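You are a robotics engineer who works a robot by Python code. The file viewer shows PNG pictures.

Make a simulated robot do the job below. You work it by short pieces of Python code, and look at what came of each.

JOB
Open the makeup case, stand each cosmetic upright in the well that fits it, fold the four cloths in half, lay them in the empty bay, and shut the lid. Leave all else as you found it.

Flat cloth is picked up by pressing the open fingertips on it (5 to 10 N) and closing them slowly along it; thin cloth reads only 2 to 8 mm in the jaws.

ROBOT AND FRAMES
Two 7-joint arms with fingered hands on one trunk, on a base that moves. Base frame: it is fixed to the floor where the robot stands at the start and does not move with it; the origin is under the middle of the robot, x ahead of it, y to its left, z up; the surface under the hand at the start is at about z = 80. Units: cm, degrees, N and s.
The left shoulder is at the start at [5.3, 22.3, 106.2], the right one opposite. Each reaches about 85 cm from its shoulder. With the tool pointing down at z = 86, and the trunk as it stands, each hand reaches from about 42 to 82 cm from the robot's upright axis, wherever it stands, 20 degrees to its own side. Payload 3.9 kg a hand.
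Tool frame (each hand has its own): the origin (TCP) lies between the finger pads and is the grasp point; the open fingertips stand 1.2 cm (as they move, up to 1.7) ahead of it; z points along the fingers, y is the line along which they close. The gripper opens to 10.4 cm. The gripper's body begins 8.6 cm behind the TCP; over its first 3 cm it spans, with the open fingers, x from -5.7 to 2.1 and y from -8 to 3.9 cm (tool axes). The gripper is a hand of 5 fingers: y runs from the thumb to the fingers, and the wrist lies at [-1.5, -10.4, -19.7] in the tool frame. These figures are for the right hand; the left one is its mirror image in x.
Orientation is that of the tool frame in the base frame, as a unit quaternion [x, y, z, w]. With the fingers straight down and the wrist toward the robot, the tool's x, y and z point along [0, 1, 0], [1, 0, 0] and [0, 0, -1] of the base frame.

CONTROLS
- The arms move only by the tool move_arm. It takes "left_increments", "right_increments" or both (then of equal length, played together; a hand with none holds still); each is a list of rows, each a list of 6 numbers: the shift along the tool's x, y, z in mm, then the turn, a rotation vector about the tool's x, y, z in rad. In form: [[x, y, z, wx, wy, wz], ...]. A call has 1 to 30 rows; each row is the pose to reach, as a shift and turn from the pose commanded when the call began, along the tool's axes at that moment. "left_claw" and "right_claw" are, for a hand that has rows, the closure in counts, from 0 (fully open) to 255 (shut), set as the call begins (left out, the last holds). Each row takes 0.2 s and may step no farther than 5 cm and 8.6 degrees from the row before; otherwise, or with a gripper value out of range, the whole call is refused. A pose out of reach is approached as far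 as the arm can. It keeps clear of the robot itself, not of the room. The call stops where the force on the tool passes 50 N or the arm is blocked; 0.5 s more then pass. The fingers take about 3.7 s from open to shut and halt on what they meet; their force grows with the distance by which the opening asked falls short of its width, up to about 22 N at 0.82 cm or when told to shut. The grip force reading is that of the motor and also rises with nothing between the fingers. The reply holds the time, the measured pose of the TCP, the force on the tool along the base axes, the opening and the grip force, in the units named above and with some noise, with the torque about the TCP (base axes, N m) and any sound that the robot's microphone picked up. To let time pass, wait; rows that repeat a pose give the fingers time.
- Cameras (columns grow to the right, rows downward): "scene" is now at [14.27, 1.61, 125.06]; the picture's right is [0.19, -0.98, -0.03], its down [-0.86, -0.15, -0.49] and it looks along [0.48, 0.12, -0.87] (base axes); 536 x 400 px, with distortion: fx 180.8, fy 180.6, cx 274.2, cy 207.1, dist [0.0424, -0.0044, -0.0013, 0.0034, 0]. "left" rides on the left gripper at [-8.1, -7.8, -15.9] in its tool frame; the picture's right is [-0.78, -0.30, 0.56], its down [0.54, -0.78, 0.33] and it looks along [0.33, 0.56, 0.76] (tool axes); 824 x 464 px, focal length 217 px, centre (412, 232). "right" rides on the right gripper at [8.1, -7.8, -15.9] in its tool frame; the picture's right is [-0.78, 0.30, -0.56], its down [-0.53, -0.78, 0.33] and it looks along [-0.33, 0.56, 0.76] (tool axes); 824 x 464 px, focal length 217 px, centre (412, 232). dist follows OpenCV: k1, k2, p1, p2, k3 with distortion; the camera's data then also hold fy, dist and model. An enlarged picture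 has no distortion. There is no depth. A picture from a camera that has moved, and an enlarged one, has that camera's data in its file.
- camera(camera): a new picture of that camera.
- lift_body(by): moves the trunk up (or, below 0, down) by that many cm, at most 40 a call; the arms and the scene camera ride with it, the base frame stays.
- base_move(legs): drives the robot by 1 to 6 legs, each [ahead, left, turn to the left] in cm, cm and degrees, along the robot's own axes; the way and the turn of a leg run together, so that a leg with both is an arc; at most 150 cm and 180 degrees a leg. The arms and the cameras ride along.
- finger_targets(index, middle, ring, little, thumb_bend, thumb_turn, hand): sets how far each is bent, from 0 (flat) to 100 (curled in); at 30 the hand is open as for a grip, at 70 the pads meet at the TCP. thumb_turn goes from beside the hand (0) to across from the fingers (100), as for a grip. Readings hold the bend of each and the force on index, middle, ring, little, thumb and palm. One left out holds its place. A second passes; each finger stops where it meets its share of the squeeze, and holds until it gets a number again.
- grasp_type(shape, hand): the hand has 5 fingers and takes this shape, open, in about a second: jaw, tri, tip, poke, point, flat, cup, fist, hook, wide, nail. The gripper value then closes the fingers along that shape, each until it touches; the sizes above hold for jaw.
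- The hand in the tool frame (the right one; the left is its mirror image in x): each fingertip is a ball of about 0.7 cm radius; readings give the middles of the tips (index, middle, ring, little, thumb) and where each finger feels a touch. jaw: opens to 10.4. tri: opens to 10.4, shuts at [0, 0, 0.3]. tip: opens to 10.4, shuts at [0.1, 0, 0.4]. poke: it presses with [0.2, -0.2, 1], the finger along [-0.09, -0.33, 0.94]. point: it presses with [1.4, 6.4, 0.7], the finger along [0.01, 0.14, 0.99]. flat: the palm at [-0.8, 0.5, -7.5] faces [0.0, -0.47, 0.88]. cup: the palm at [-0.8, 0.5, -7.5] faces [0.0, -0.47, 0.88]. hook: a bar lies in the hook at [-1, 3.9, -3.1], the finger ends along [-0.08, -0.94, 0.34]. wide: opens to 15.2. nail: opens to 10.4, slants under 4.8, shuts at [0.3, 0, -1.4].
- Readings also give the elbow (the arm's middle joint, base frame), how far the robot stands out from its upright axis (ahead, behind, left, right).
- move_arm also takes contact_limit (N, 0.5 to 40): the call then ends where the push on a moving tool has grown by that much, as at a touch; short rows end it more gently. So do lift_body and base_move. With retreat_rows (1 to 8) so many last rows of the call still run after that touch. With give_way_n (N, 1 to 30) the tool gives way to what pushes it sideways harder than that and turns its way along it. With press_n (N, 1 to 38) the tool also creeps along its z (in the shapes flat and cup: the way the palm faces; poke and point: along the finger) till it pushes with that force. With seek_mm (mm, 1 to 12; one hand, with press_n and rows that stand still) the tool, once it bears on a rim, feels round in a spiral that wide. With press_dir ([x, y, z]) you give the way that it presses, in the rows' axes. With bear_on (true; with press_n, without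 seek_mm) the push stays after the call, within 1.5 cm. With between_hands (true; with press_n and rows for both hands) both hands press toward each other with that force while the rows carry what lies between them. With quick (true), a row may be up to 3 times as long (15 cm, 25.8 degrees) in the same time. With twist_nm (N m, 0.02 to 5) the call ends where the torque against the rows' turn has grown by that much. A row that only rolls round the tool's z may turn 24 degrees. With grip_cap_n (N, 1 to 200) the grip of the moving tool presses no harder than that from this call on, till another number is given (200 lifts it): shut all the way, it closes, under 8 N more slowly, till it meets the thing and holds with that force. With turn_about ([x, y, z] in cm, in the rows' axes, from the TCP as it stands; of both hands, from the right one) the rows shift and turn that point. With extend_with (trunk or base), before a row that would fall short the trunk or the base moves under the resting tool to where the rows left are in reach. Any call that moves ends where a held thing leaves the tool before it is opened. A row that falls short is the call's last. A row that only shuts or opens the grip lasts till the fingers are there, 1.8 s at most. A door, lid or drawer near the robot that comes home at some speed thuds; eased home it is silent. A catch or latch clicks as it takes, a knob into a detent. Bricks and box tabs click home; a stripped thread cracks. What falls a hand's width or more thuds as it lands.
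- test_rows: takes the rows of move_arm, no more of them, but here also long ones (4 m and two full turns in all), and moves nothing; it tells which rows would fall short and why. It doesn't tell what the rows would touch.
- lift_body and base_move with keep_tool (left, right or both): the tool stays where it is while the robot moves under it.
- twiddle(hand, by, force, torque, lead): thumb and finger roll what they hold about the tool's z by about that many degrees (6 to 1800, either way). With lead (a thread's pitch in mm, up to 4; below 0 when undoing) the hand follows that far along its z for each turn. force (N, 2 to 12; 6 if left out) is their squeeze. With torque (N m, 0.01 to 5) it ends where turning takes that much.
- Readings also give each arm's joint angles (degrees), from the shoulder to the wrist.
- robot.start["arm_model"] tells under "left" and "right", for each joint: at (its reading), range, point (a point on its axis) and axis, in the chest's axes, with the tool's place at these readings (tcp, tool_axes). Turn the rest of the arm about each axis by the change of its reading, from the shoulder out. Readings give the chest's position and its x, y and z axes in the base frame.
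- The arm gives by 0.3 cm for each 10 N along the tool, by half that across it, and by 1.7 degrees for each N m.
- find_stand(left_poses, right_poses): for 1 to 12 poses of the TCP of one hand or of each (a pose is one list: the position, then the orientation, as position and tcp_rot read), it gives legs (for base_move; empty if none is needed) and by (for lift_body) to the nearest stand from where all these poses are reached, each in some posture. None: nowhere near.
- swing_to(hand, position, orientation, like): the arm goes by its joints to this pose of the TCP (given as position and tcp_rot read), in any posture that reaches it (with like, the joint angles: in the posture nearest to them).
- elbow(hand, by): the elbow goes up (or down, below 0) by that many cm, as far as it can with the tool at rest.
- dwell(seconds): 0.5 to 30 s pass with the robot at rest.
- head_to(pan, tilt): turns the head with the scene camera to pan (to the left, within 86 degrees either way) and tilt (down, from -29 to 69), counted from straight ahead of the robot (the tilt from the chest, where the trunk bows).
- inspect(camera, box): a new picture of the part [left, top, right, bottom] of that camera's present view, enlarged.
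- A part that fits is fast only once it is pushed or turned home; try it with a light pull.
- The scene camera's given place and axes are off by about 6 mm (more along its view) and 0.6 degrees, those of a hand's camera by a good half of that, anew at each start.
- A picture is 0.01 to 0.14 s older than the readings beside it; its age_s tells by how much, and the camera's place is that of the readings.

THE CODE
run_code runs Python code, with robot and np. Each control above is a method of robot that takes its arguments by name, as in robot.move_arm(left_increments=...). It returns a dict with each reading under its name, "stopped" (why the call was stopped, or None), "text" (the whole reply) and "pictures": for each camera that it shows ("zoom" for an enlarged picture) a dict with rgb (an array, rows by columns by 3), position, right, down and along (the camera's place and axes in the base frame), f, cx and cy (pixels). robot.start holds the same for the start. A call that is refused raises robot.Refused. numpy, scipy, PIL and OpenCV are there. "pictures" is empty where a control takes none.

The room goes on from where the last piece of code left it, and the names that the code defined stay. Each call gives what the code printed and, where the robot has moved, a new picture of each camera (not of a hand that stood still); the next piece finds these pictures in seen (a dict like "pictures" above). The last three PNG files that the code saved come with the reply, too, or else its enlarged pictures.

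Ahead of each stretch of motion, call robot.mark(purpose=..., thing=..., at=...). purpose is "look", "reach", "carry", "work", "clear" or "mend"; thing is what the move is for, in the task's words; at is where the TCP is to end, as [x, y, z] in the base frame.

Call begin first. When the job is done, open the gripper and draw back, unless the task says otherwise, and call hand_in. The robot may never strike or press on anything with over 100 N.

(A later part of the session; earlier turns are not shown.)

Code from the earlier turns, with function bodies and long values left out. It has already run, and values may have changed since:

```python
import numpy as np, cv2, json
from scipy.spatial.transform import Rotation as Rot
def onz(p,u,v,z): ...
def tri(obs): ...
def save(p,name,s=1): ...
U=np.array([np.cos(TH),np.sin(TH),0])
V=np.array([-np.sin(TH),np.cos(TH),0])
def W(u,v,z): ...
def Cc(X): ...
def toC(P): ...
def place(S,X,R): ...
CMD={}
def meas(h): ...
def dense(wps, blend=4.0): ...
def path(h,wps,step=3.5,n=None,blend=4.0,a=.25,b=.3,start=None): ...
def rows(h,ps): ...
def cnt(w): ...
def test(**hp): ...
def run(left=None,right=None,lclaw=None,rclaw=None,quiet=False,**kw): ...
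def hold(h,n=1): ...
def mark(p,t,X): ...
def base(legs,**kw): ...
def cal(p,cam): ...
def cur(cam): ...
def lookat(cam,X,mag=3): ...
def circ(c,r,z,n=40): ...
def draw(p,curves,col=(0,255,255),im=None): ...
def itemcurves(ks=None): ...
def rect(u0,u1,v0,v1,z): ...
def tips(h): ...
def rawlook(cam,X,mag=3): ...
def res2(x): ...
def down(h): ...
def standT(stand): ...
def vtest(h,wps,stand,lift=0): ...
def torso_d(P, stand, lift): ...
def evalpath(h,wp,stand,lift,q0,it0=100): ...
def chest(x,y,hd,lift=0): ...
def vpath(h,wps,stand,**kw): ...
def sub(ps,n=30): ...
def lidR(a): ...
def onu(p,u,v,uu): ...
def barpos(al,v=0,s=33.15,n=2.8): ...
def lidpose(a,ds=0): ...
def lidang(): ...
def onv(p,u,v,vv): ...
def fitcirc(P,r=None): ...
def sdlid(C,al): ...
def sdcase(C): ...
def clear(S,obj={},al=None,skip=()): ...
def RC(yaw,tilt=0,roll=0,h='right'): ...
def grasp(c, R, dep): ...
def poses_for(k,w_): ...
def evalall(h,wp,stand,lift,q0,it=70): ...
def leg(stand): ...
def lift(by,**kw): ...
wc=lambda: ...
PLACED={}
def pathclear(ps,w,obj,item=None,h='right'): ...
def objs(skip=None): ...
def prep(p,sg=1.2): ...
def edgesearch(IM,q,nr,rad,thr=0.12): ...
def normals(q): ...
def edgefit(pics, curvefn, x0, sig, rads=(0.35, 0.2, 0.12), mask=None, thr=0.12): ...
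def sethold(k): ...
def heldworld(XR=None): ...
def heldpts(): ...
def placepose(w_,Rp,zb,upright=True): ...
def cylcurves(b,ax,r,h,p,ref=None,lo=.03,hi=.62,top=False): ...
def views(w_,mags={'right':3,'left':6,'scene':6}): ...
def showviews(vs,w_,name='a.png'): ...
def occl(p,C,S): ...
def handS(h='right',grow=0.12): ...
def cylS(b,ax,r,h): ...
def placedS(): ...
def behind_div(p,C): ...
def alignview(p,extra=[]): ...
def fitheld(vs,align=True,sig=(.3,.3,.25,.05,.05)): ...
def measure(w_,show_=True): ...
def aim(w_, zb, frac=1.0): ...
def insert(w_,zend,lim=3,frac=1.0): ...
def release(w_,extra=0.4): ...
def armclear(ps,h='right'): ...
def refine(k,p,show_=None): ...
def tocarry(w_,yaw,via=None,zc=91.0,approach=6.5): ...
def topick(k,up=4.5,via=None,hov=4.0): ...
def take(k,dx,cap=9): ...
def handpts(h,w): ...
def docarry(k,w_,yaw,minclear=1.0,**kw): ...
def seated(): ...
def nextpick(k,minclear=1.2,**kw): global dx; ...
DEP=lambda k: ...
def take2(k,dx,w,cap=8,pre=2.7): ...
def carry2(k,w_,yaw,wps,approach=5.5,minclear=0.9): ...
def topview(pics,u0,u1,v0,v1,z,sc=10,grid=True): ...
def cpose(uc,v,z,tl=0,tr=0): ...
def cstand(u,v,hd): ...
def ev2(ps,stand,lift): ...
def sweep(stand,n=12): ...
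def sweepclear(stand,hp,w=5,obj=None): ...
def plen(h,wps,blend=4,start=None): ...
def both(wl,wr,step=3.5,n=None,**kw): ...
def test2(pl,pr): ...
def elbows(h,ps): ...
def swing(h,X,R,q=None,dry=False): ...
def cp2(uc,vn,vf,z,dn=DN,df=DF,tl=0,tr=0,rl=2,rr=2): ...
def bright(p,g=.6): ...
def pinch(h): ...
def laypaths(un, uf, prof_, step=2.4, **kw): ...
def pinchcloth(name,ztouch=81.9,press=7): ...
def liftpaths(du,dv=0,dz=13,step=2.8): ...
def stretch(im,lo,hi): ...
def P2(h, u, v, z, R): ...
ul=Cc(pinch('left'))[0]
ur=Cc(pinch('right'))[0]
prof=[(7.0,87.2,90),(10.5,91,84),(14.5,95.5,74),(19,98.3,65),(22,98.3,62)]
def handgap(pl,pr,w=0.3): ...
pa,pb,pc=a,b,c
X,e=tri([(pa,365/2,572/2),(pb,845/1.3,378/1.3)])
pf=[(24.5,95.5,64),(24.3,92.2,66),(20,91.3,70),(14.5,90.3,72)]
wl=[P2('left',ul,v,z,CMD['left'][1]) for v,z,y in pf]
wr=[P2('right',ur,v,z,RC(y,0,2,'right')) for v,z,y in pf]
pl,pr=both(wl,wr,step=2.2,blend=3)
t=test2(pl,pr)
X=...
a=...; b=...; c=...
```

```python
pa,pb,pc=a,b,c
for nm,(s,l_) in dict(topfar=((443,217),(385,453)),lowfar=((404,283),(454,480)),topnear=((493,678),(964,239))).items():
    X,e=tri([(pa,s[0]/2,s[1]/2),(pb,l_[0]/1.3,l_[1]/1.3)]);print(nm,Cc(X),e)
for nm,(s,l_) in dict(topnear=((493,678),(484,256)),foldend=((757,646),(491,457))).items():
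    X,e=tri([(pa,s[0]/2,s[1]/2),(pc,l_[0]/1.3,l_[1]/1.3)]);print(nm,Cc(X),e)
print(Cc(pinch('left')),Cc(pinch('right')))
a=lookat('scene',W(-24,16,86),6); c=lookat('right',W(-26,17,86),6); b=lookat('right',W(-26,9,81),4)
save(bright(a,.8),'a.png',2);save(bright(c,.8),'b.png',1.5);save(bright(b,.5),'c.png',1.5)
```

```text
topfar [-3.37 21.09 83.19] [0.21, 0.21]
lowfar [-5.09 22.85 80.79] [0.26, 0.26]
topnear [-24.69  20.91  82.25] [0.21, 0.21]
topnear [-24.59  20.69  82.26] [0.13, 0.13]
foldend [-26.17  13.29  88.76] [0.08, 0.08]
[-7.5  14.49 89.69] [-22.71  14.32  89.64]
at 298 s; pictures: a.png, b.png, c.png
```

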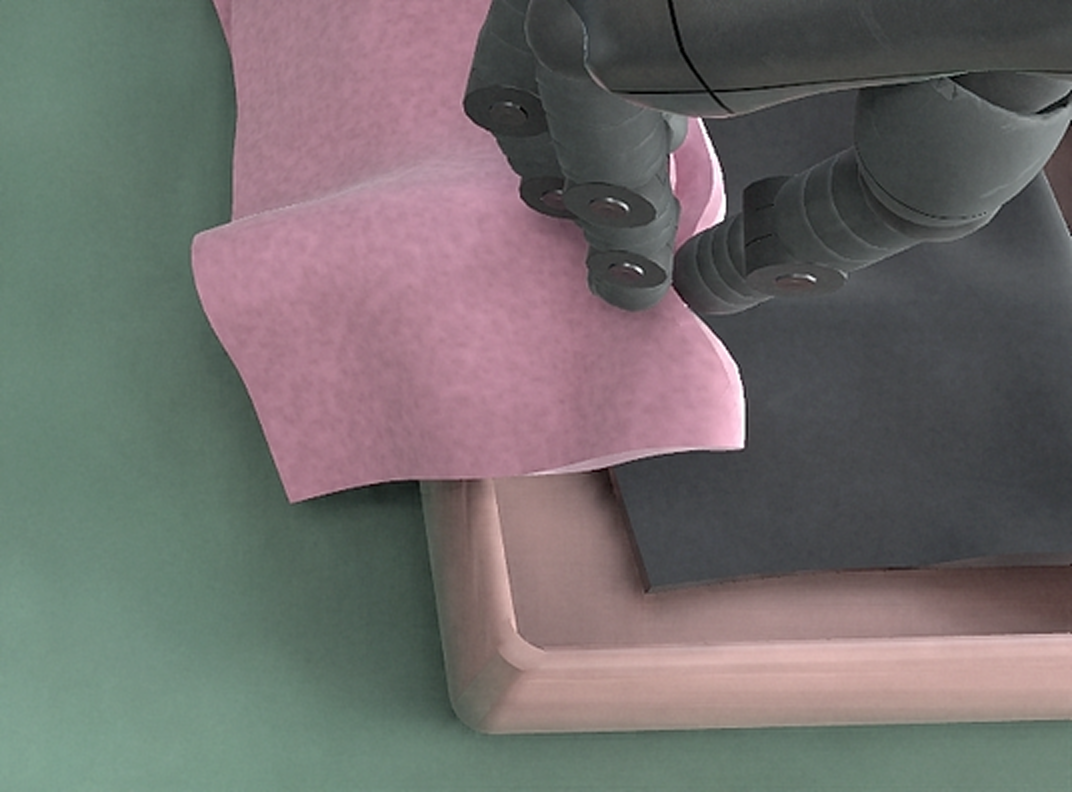

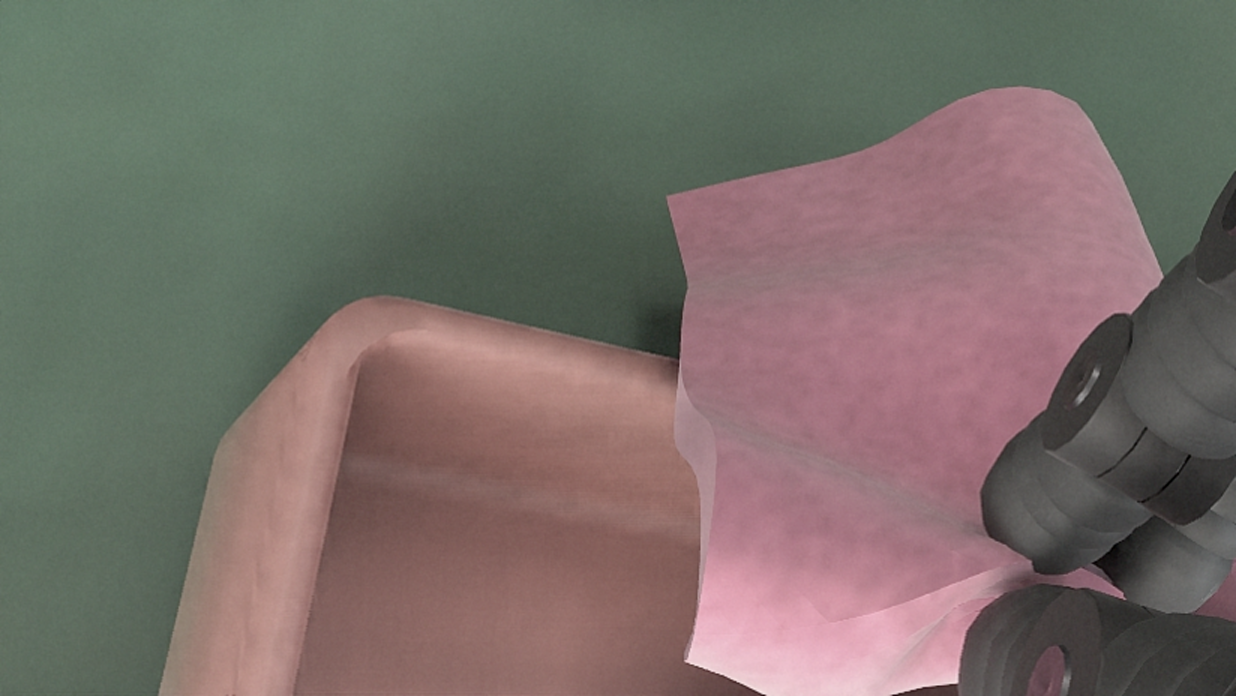

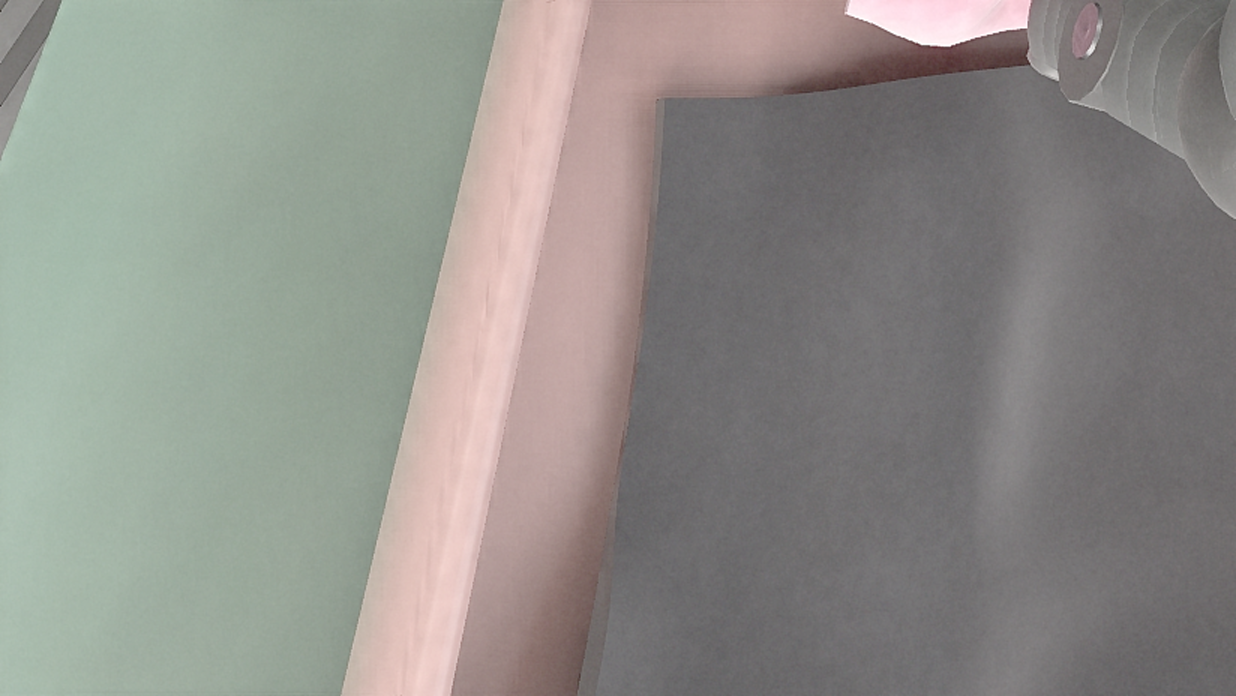

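```python
def avglook(cam,X,mag,n=4):
    ps=[lookat(cam,X,mag) for _ in range(n)]
    p=dict(ps[0]);p['rgb']=np.mean([q['rgb'].astype(float) for q in ps],0);return p
def stretch(p,lo,hi):
    q=dict(p);q['rgb']=np.clip((p['rgb'].astype(float)-lo)/(hi-lo)*255,0,255).astype(np.uint8);return q
A1=avglook('right',W(-21,8.5,81),2.6);A2=avglook('scene',W(-21,8.5,81),6)
print(np.percentile(A1['rgb'][200:300,400:500],[5,50,95]),np.percentile(A2['rgb'][150:250,280:340],[5,50,95]))
save(stretch(A1,20,130),'a.png',1.6);save(stretch(A2,15,120),'b.png',2.2)
```

```text
[46.   50.75 69.  ] [54.75 60.25 73.75]
at 298 s; pictures: a.png, b.png
```

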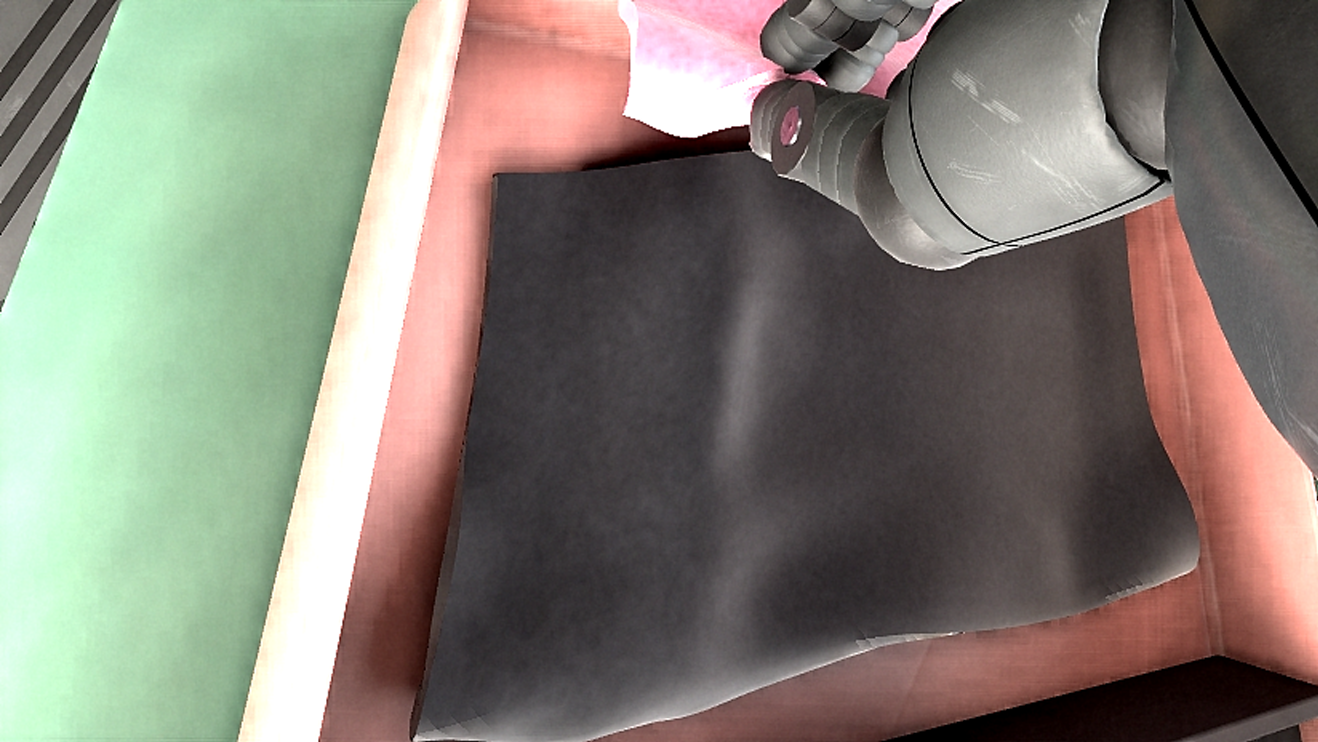

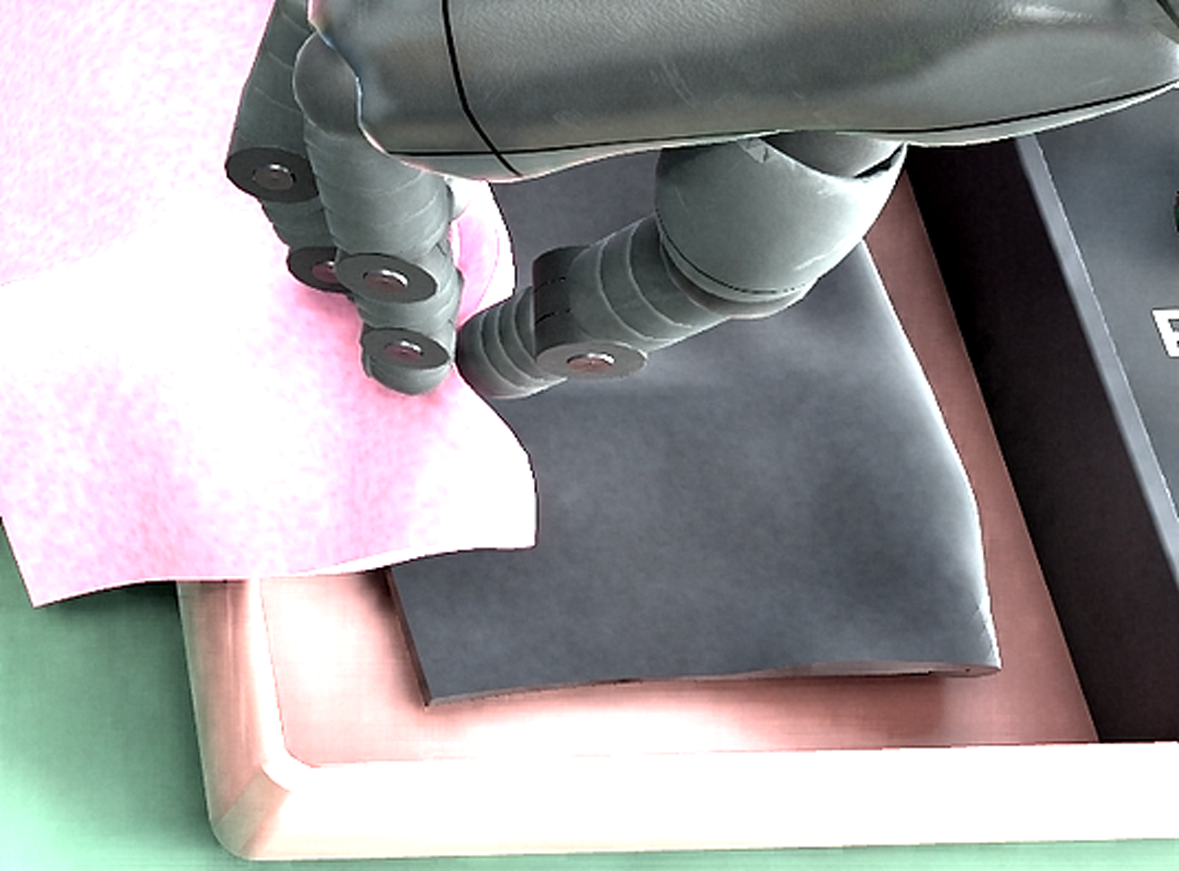

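```python
PIN={h:meas(h)[1].T@(pinch(h)-meas(h)[0]) for h in ('left','right')}
def PP(h,P,R): return (P-R@PIN[h]+[0,0,.28],R)
def tiltpair(uc,v,z,phi,yr=70,extra=0,L=15.2,dv=0):
    Q=Rot.from_rotvec(-np.radians(phi)*V).as_matrix()   # near end down
    Qr=Rot.from_rotvec(-np.radians(phi-extra)*V).as_matrix()
    C=W(uc,v,z);d=Q@U*L/2+dv/2*V
    return PP('left',C+d,Q@RC(-90,0,2,'left')),PP('right',C-d,Qr@RC(yr,0,2,'right'))
A=[tiltpair(-14.8,18,94.5,6),tiltpair(-13,24,99,22),tiltpair(-11.5,27,100,33)]
for l_,r_ in A: print(Cc(l_[0]),Cc(r_[0]),Cc(r_[0]+r_[1]@[-1.5,-10.4,-19.7]))
pl,pr=both([x[0] for x in A],[x[1] for x in A],step=2.8,blend=3)
print(len(pl)); t=test2(pl,pr);print(t)
print(pathclear(pl,0.3,PLACED,h='left'),pathclear(pr,0.3,PLACED,h='right'),handgap(pl,pr).min())
print([round(float(np.linalg.norm((a_[0]+a_[1]@PIN['left'])-(b_[0]+b_[1]@PIN['right']))),2) for a_,b_ in zip(pl,pr)])
```

```text
[-7.48 17.14 95.86] [-22.26  18.93  94.38] [-26.65   8.   113.35]
[ -6.26  23.14 102.34] [-20.06  24.93  96.83] [-29.51  14.   113.86]
[ -5.47  26.14 104.57] [-17.97  27.93  96.53] [-30.49  17.   111.44]
10
every row is in reach
((4.8, 'lid'), 0, 10) ((4.8, 'case'), 0, 10) 6.2
[15.25, 15.19, 15.05, 14.91, 14.87, 14.95, 15.03, 15.09, 15.16, 15.2]
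at 298 s; pictures: scene
```

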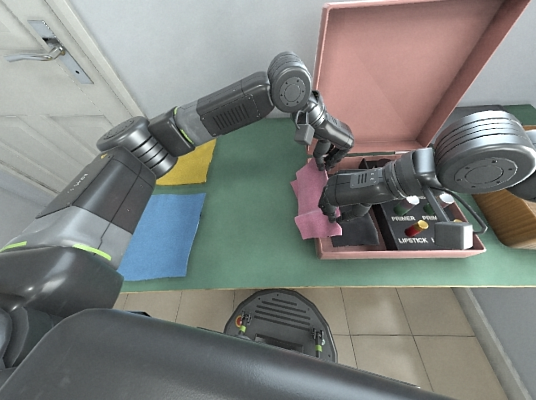

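```python
mark('mend','pink cloth',pr[-1][0])
r=run(left=pl,right=pr)
pa=lookat('scene',W(-14,27,93),3); pb=lookat('left',W(-13,27,94),1.5); pc=lookat('right',W(-20,27,91),3)
save(bright(pa,.8),'a.png',2);save(bright(pb,.8),'b.png',1.3);save(bright(pc,.8),'c.png',1.5)
```

```text
t 301.3 stopped: None | base [3.66, 37.07, -17.5] chest [4.32, 36.56, 107.78]
  left uvz [ -5.42  26.12 104.21] err [ 0.05 -0.02 -0.36] 0.4deg F [-0.5, 0.3, -0.3] M [-0.06, 0.0, 0.01] w 0.0 g 15.8 ff [0.0, 0.1, 0.1, 0.0, 0.0, 0.0]
     q [98.2, 42.6, -61.4, 119.7, 77.4, -73.8, -11.4] elbow [-15.  65. 108.]
  right uvz [-17.93  27.77  96.25] err [ 0.02 -0.16 -0.28] 0.4deg F [0.3, 0.0, 1.3] M [-0.09, 0.1, -0.01] w 0.0 g 16.2 ff [0.0, 0.0, 0.0, 0.0, 0.1, 0.0]
     q [107.2, 27.7, -88.5, 138.5, 47.0, -58.4, 33.5] elbow [-28. -14. 112.]
   * left joints allow a turn about the tool's z of : [180.0, -80.0]
   * right joints allow a turn about the tool's z of : [60.0, -220.0]
at 302 s; pictures: scene, right, left, a.png, b.png, c.png
```

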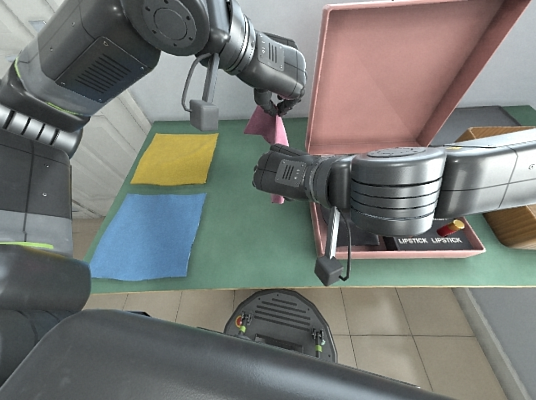

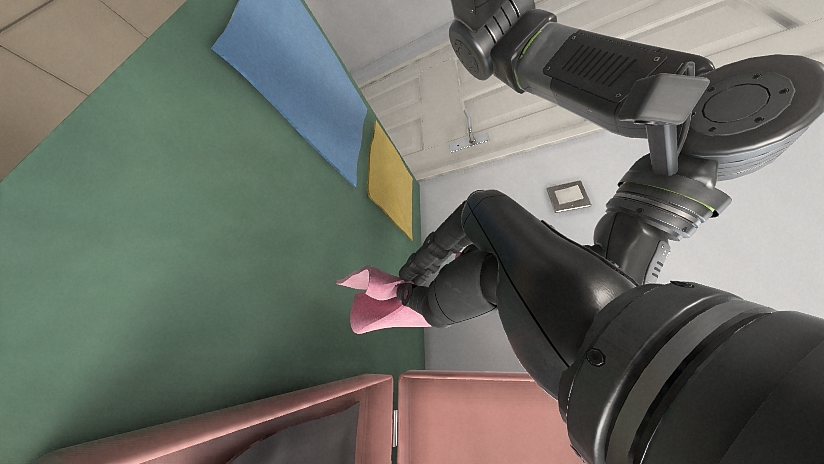

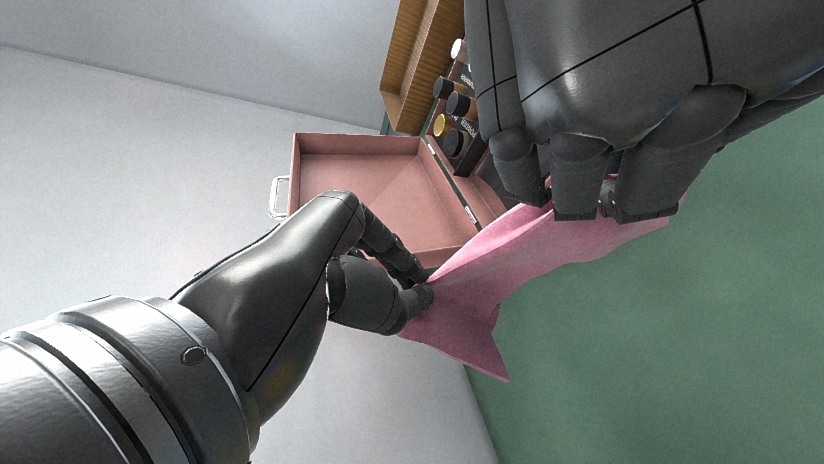

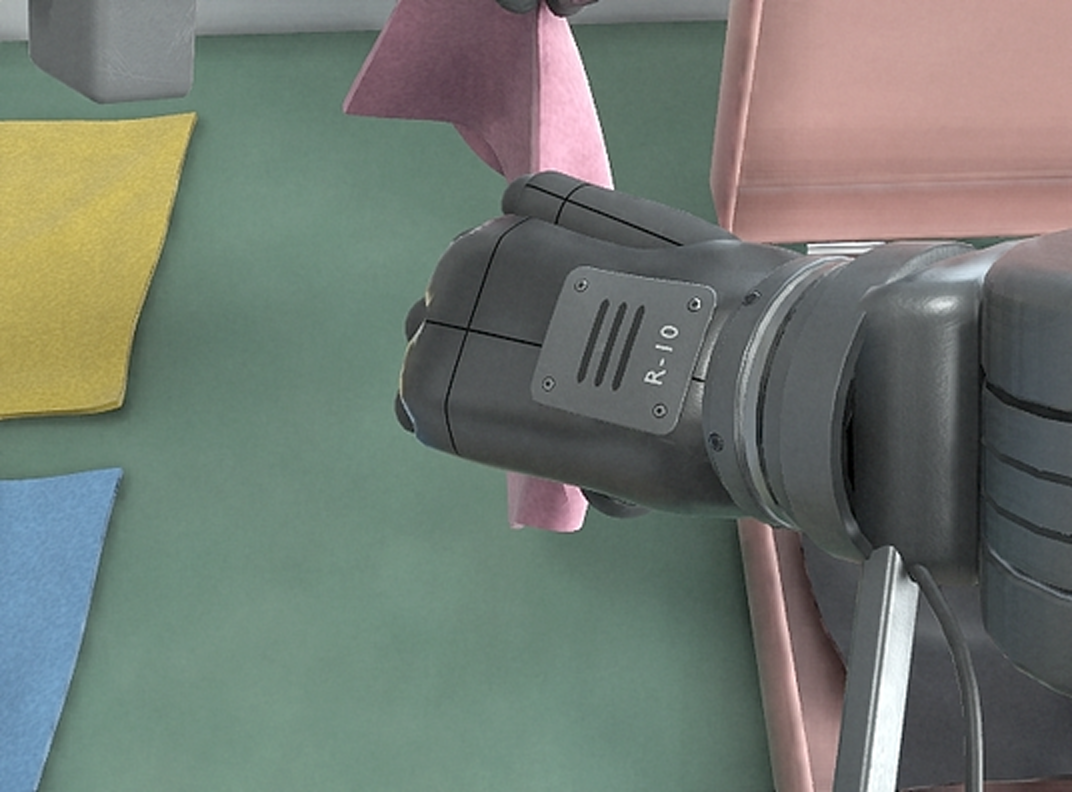

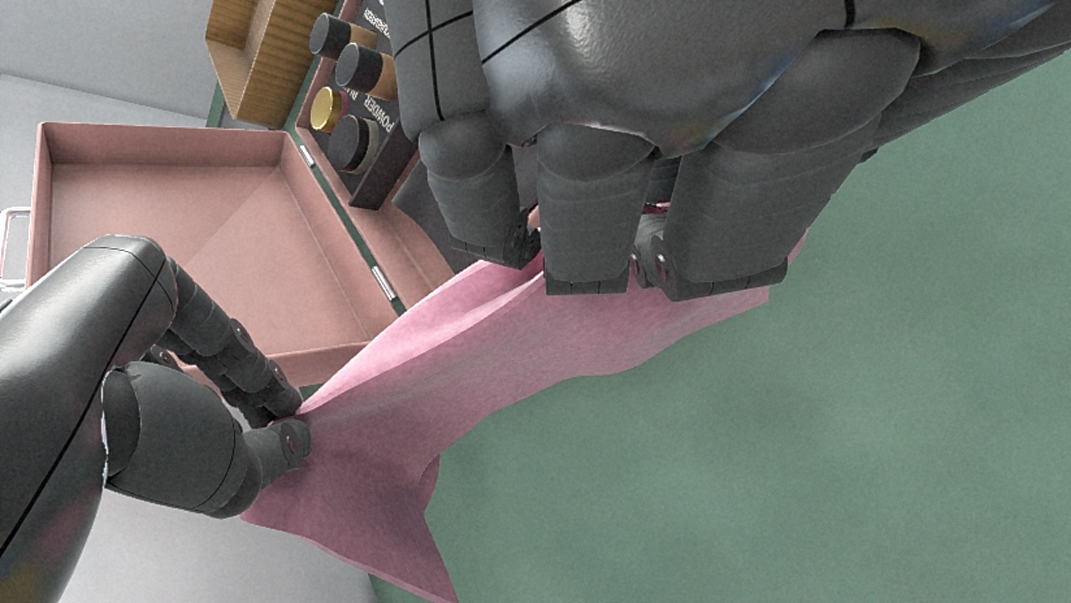

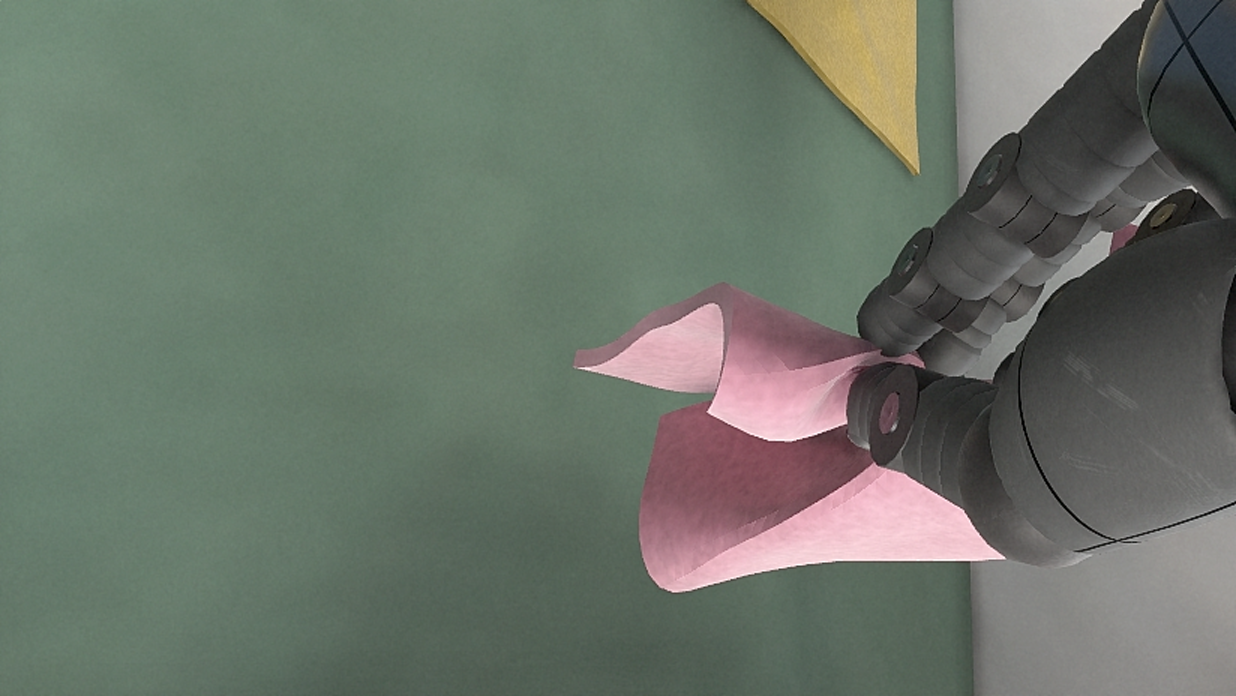

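```python
def pair(un,vn,zn,phi,pr_=0,pl_=0,yr=75,L=15.2,dv=0):
    # near pinch at (un,vn,zn); fold line rises by phi toward the far pinch; pr_,pl_: lean of the hands toward the robot
    N=W(un,vn,zn);Lh=np.sqrt(L*L-dv*dv);F=N+Lh*(np.cos(np.radians(phi))*U+np.sin(np.radians(phi))*np.array([0,0,1.]))+dv*V
    q=lambda a_:Rot.from_rotvec(-np.radians(a_)*V).as_matrix()
    return PP('left',F,q(pl_)@RC(-90,0,2,'left')),PP('right',N,q(pr_)@RC(yr,0,2,'right'))
for un in (-24,-27,-30):
  for pr_,pl_ in ((5,5),(12,10)):
    A=[pair(un,35,94,38,pr_,pl_)]
    pl,pr=both([x[0] for x in A],[x[1] for x in A],step=2.8,blend=3)
    print(un,pr_,test2(pl,pr)[:300],handgap(pl,pr).min())
```

```text
-24 5 every row is in reach 5.5
-24 12 every row is in reach 6.2
-27 5 every row is in reach 5.5
-27 12 every row is in reach 6.2
-30 5 every row is in reach 5.5
-30 12 every row is in reach 6.2
at 302 s; pictures: scene
```

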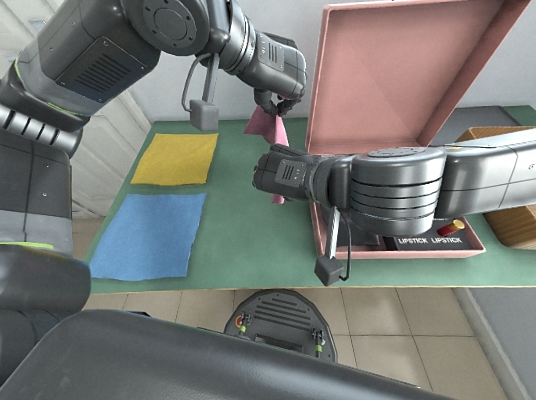

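```python
A=[pair(-28,33,94,38,4,4)]
pl,pr=both([x[0] for x in A],[x[1] for x in A],step=2.8,blend=3)
print(len(pl),test2(pl,pr)[:300],handgap(pl,pr).min())
mark('mend','pink cloth',pr[-1][0])
r=run(left=pl,right=pr)
pa=lookat('scene',W(-24,33,92),3); pb=lookat('left',W(-23,33,93),1.5); pc=lookat('right',W(-30,33,89),3.5)
save(bright(pa,.8),'a.png',2);save(bright(pb,.8),'b.png',1.3);save(bright(pc,.8),'c.png',1.5)
```

```text
8 every row is in reach 5.4
t 303.6 stopped: None | base [3.66, 37.07, -17.5] chest [4.36, 36.62, 107.63]
  left uvz [-16.38  32.28 103.41] err [-0.11  0.15 -0.52] 0.3deg F [-3.0, 0.2, -4.0] M [0.0, -0.03, 0.03] w 0.0 g 15.7 ff [0.1, 0.0, 0.0, 0.0, 0.0, 0.0]
     q [96.8, 52.8, -54.1, 124.7, 108.4, -79.5, -2.4] elbow [-18.  70. 108.]
  right uvz [-27.92  33.82  94.59] err [ 0.04 -0.12 -0.07] 0.6deg F [3.0, -0.5, 5.2] M [-0.1, -0.14, 0.02] w 0.0 g 15.9 ff [0.0, 0.0, 0.0, 0.0, 0.0, 0.1]
     q [109.2, 15.0, -83.6, 132.3, 78.0, -57.3, 36.6] elbow [-25.  -7. 114.]
   * left joints allow a turn about the tool's z of : [170.0, -210.0]
   * right joints allow a turn about the tool's z of : [40.0, -50.0]
at 304 s; pictures: scene, right, left, a.png, b.png, c.png
```

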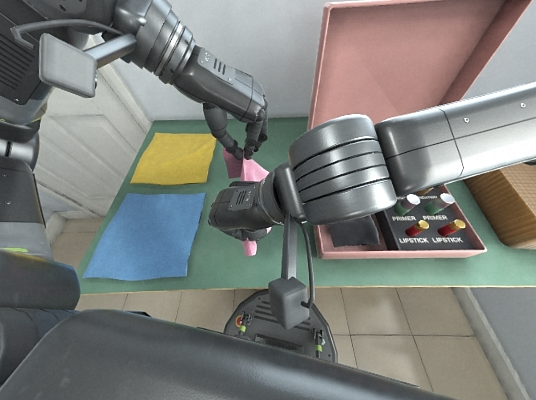

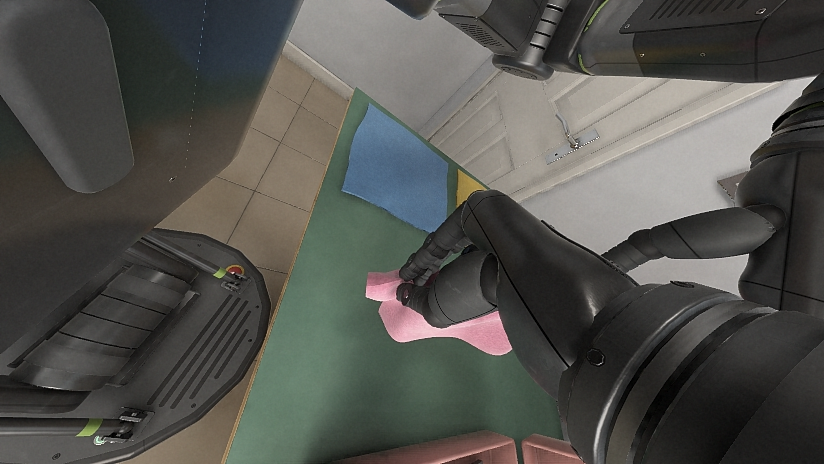

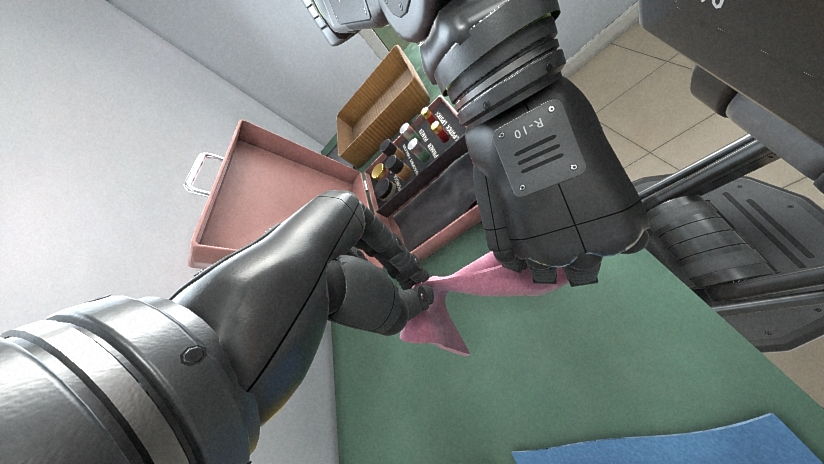

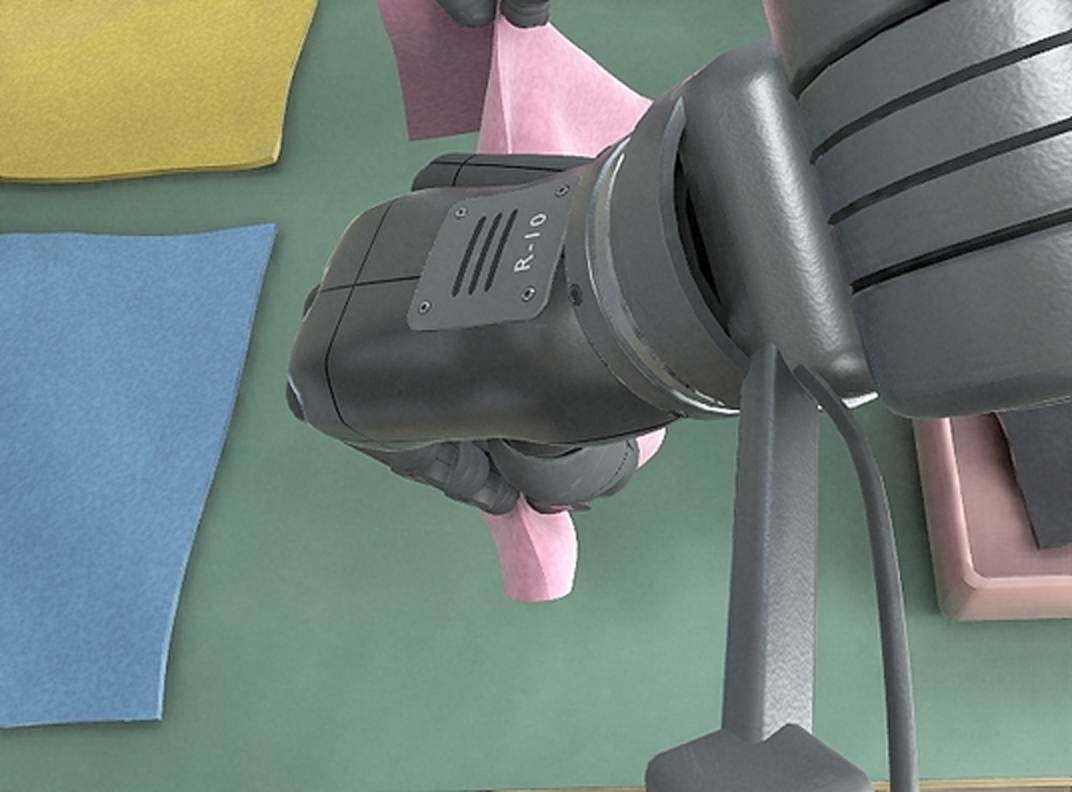

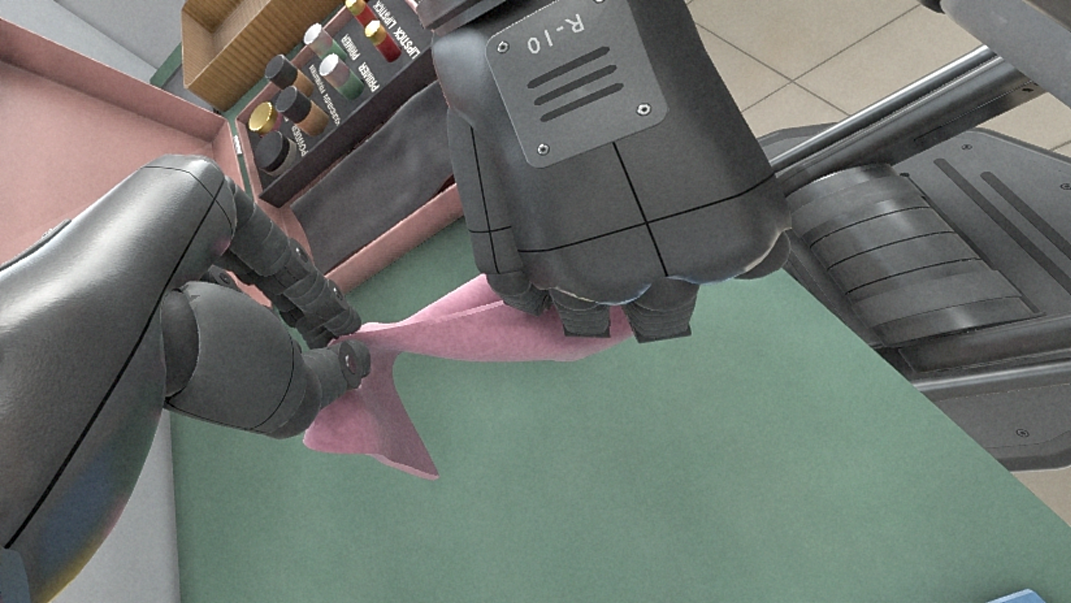

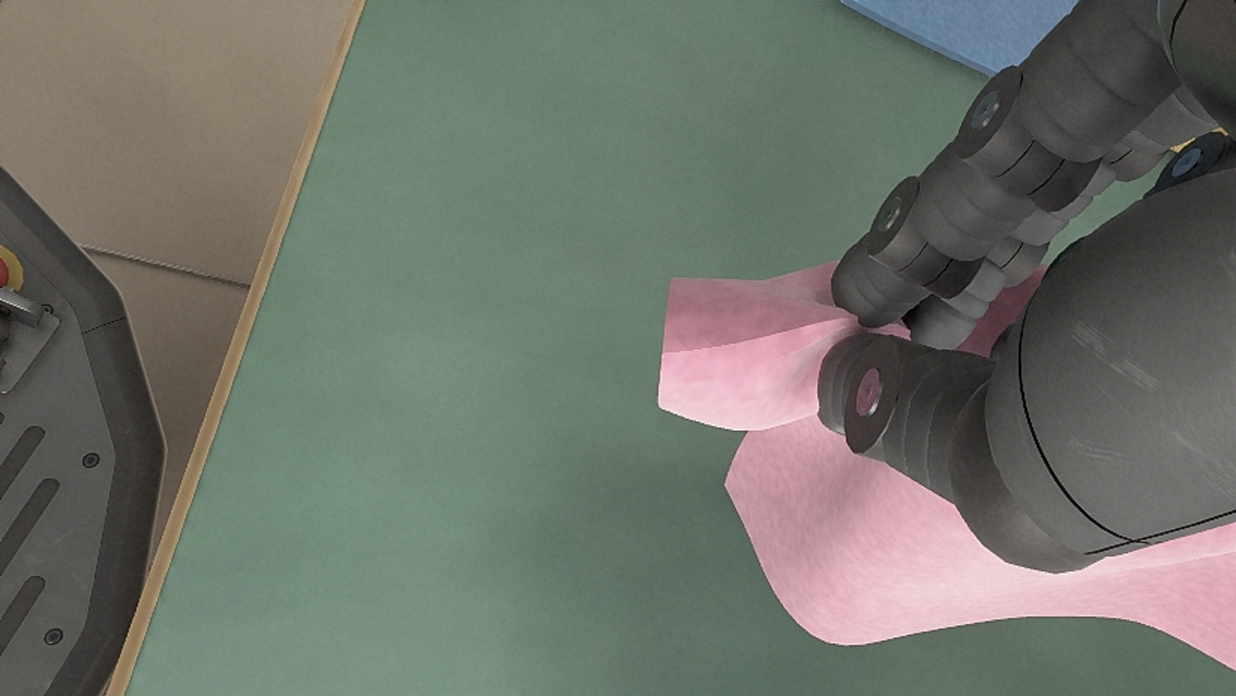

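```python
def pair2(N,Fv,Fz,pr_,pl_,yr,L):
    du=np.sqrt(L*L-(Fv-N[1])**2-(Fz-N[2])**2)
    q=lambda a_:Rot.from_rotvec(-np.radians(a_)*V).as_matrix()
    yw=np.degrees(np.arctan2(Fv-N[1],du))
    return PP('left',W(N[0]+du,Fv,Fz),q(pl_)@RC(-90+yw*.7,0,2,'left')),PP('right',W(*N),q(pr_)@RC(yr+yw*.7,0,2,'right'))
def densepair(K,n,a=.25,b=.3):
    from scipy.interpolate import PchipInterpolator as PI
    K=np.array(K,float);d=np.maximum(np.linalg.norm(np.diff(K[:,:3],axis=0),axis=1),np.linalg.norm(np.diff(K[:,3:5],axis=0),axis=1))
    s=np.r_[0,np.cumsum(d)];f=PI(s,K)
    o=[pair2(k[:3],*k[3:]) for k in f(prof(n,a,b)*s[-1])]
    return [x[0] for x in o],[x[1] for x in o]
K=[(-28,33,94,33,103.4,4,4,75,15.2),
   (-27.5,24.5,91.6,27.5,100,2,2,75,14.9),
   (-25.8,19.5,89.6,25.5,95.8,-4,-2,75,14.9),
   (-23.6,15.8,88.3,22.8,91.8,-10,-5,75,15.0),
   (-22.8,13.8,88.2,17.5,89.8,-10,-5,75,15.1),
   (-22.7,13,88.2,13,88.6,-10,-5,75,15.15)]
pl,pr=densepair(K,16)
print(test2(pl,pr)[:400]);print(handgap(pl,pr))
print(pathclear(pl,0.3,PLACED,h='left'),pathclear(pr,0.3,PLACED,h='right'))
print(np.round([np.linalg.norm(pl[i+1][0]-pl[i][0]) for i in range(15)],1))
print([Cc(p[0]) for p in pl[::3]])
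```

```text
every row is in reach
[5.4 5.3 5.2 5.1 5.1 5.1 5.1 5.1 5.2 5.4 5.6 5.8 6.  6.1 6.1 6.1]
((3.9, 'case'), 12, 16) ((2.5, 'case'), 10, 16)
[1.  1.4 1.7 1.7 1.8 2.2 2.4 2.9 2.5 2.6 2.6 2.  1.5 1.  0.5]
[array([-16.34,  31.63, 103.86]), array([-16.06,  28.05, 101.99]), array([-14.19,  25.16,  97.55]), array([-10.29,  21.32,  92.01]), array([-7.93, 14.94, 89.9 ]), array([-7.73, 12.14, 89.21])]
at 304 s; pictures: scene
```

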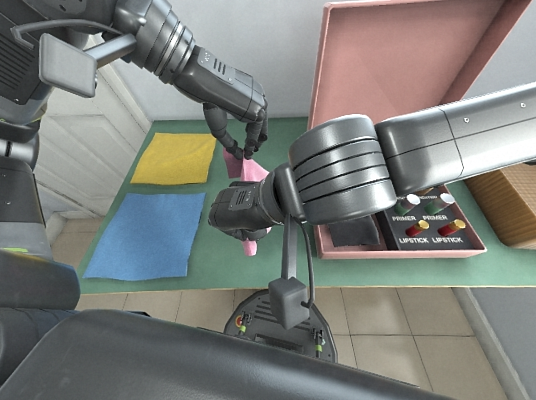

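```python
mark('mend','pink cloth',pr[-1][0])
r=run(left=pl,right=pr)
pa=lookat('scene',W(-15,17,86),3.5); pb=lookat('left',W(-13,18,86),1.6); pc=lookat('right',W(-24,17,85),3)
save(bright(pa,.8),'a.png',2);save(bright(pb,.8),'b.png',1.3);save(bright(pc,.7),'c.png',1.3)
```

```text
t 308.7 stopped: None | base [3.66, 37.07, -17.5] chest [4.36, 36.41, 107.66]
  left uvz [-7.81 12.16 88.95] err [-0.07  0.03 -0.26] 0.2deg F [-0.3, 0.5, 0.3] M [-0.03, 0.0, 0.02] w 0.0 g 15.5 ff [0.0, 0.1, 0.0, 0.1, 0.1, 0.1]
     q [85.7, 19.6, -70.9, 89.7, 89.7, -66.8, -10.4] elbow [-12.  52. 101.]
  right uvz [-22.6   13.76  88.48] err [-0.03 -0.17 -0.36] 0.4deg F [0.2, -0.1, 0.9] M [-0.07, -0.02, 0.01] w 0.0 g 16.1 ff [0.0, 0.0, 0.0, 0.0, 0.1, 0.0]
     q [95.8, 51.0, -85.9, 123.4, 109.3, -60.1, -16.3] elbow [-38. -22. 106.]
   * left joints allow a turn about the tool's z of : [90.0, -110.0]
   * right joints allow a turn about the tool's z of : [210.0, -100.0]
at 309 s; pictures: scene, right, left, a.png, b.png, c.png
```

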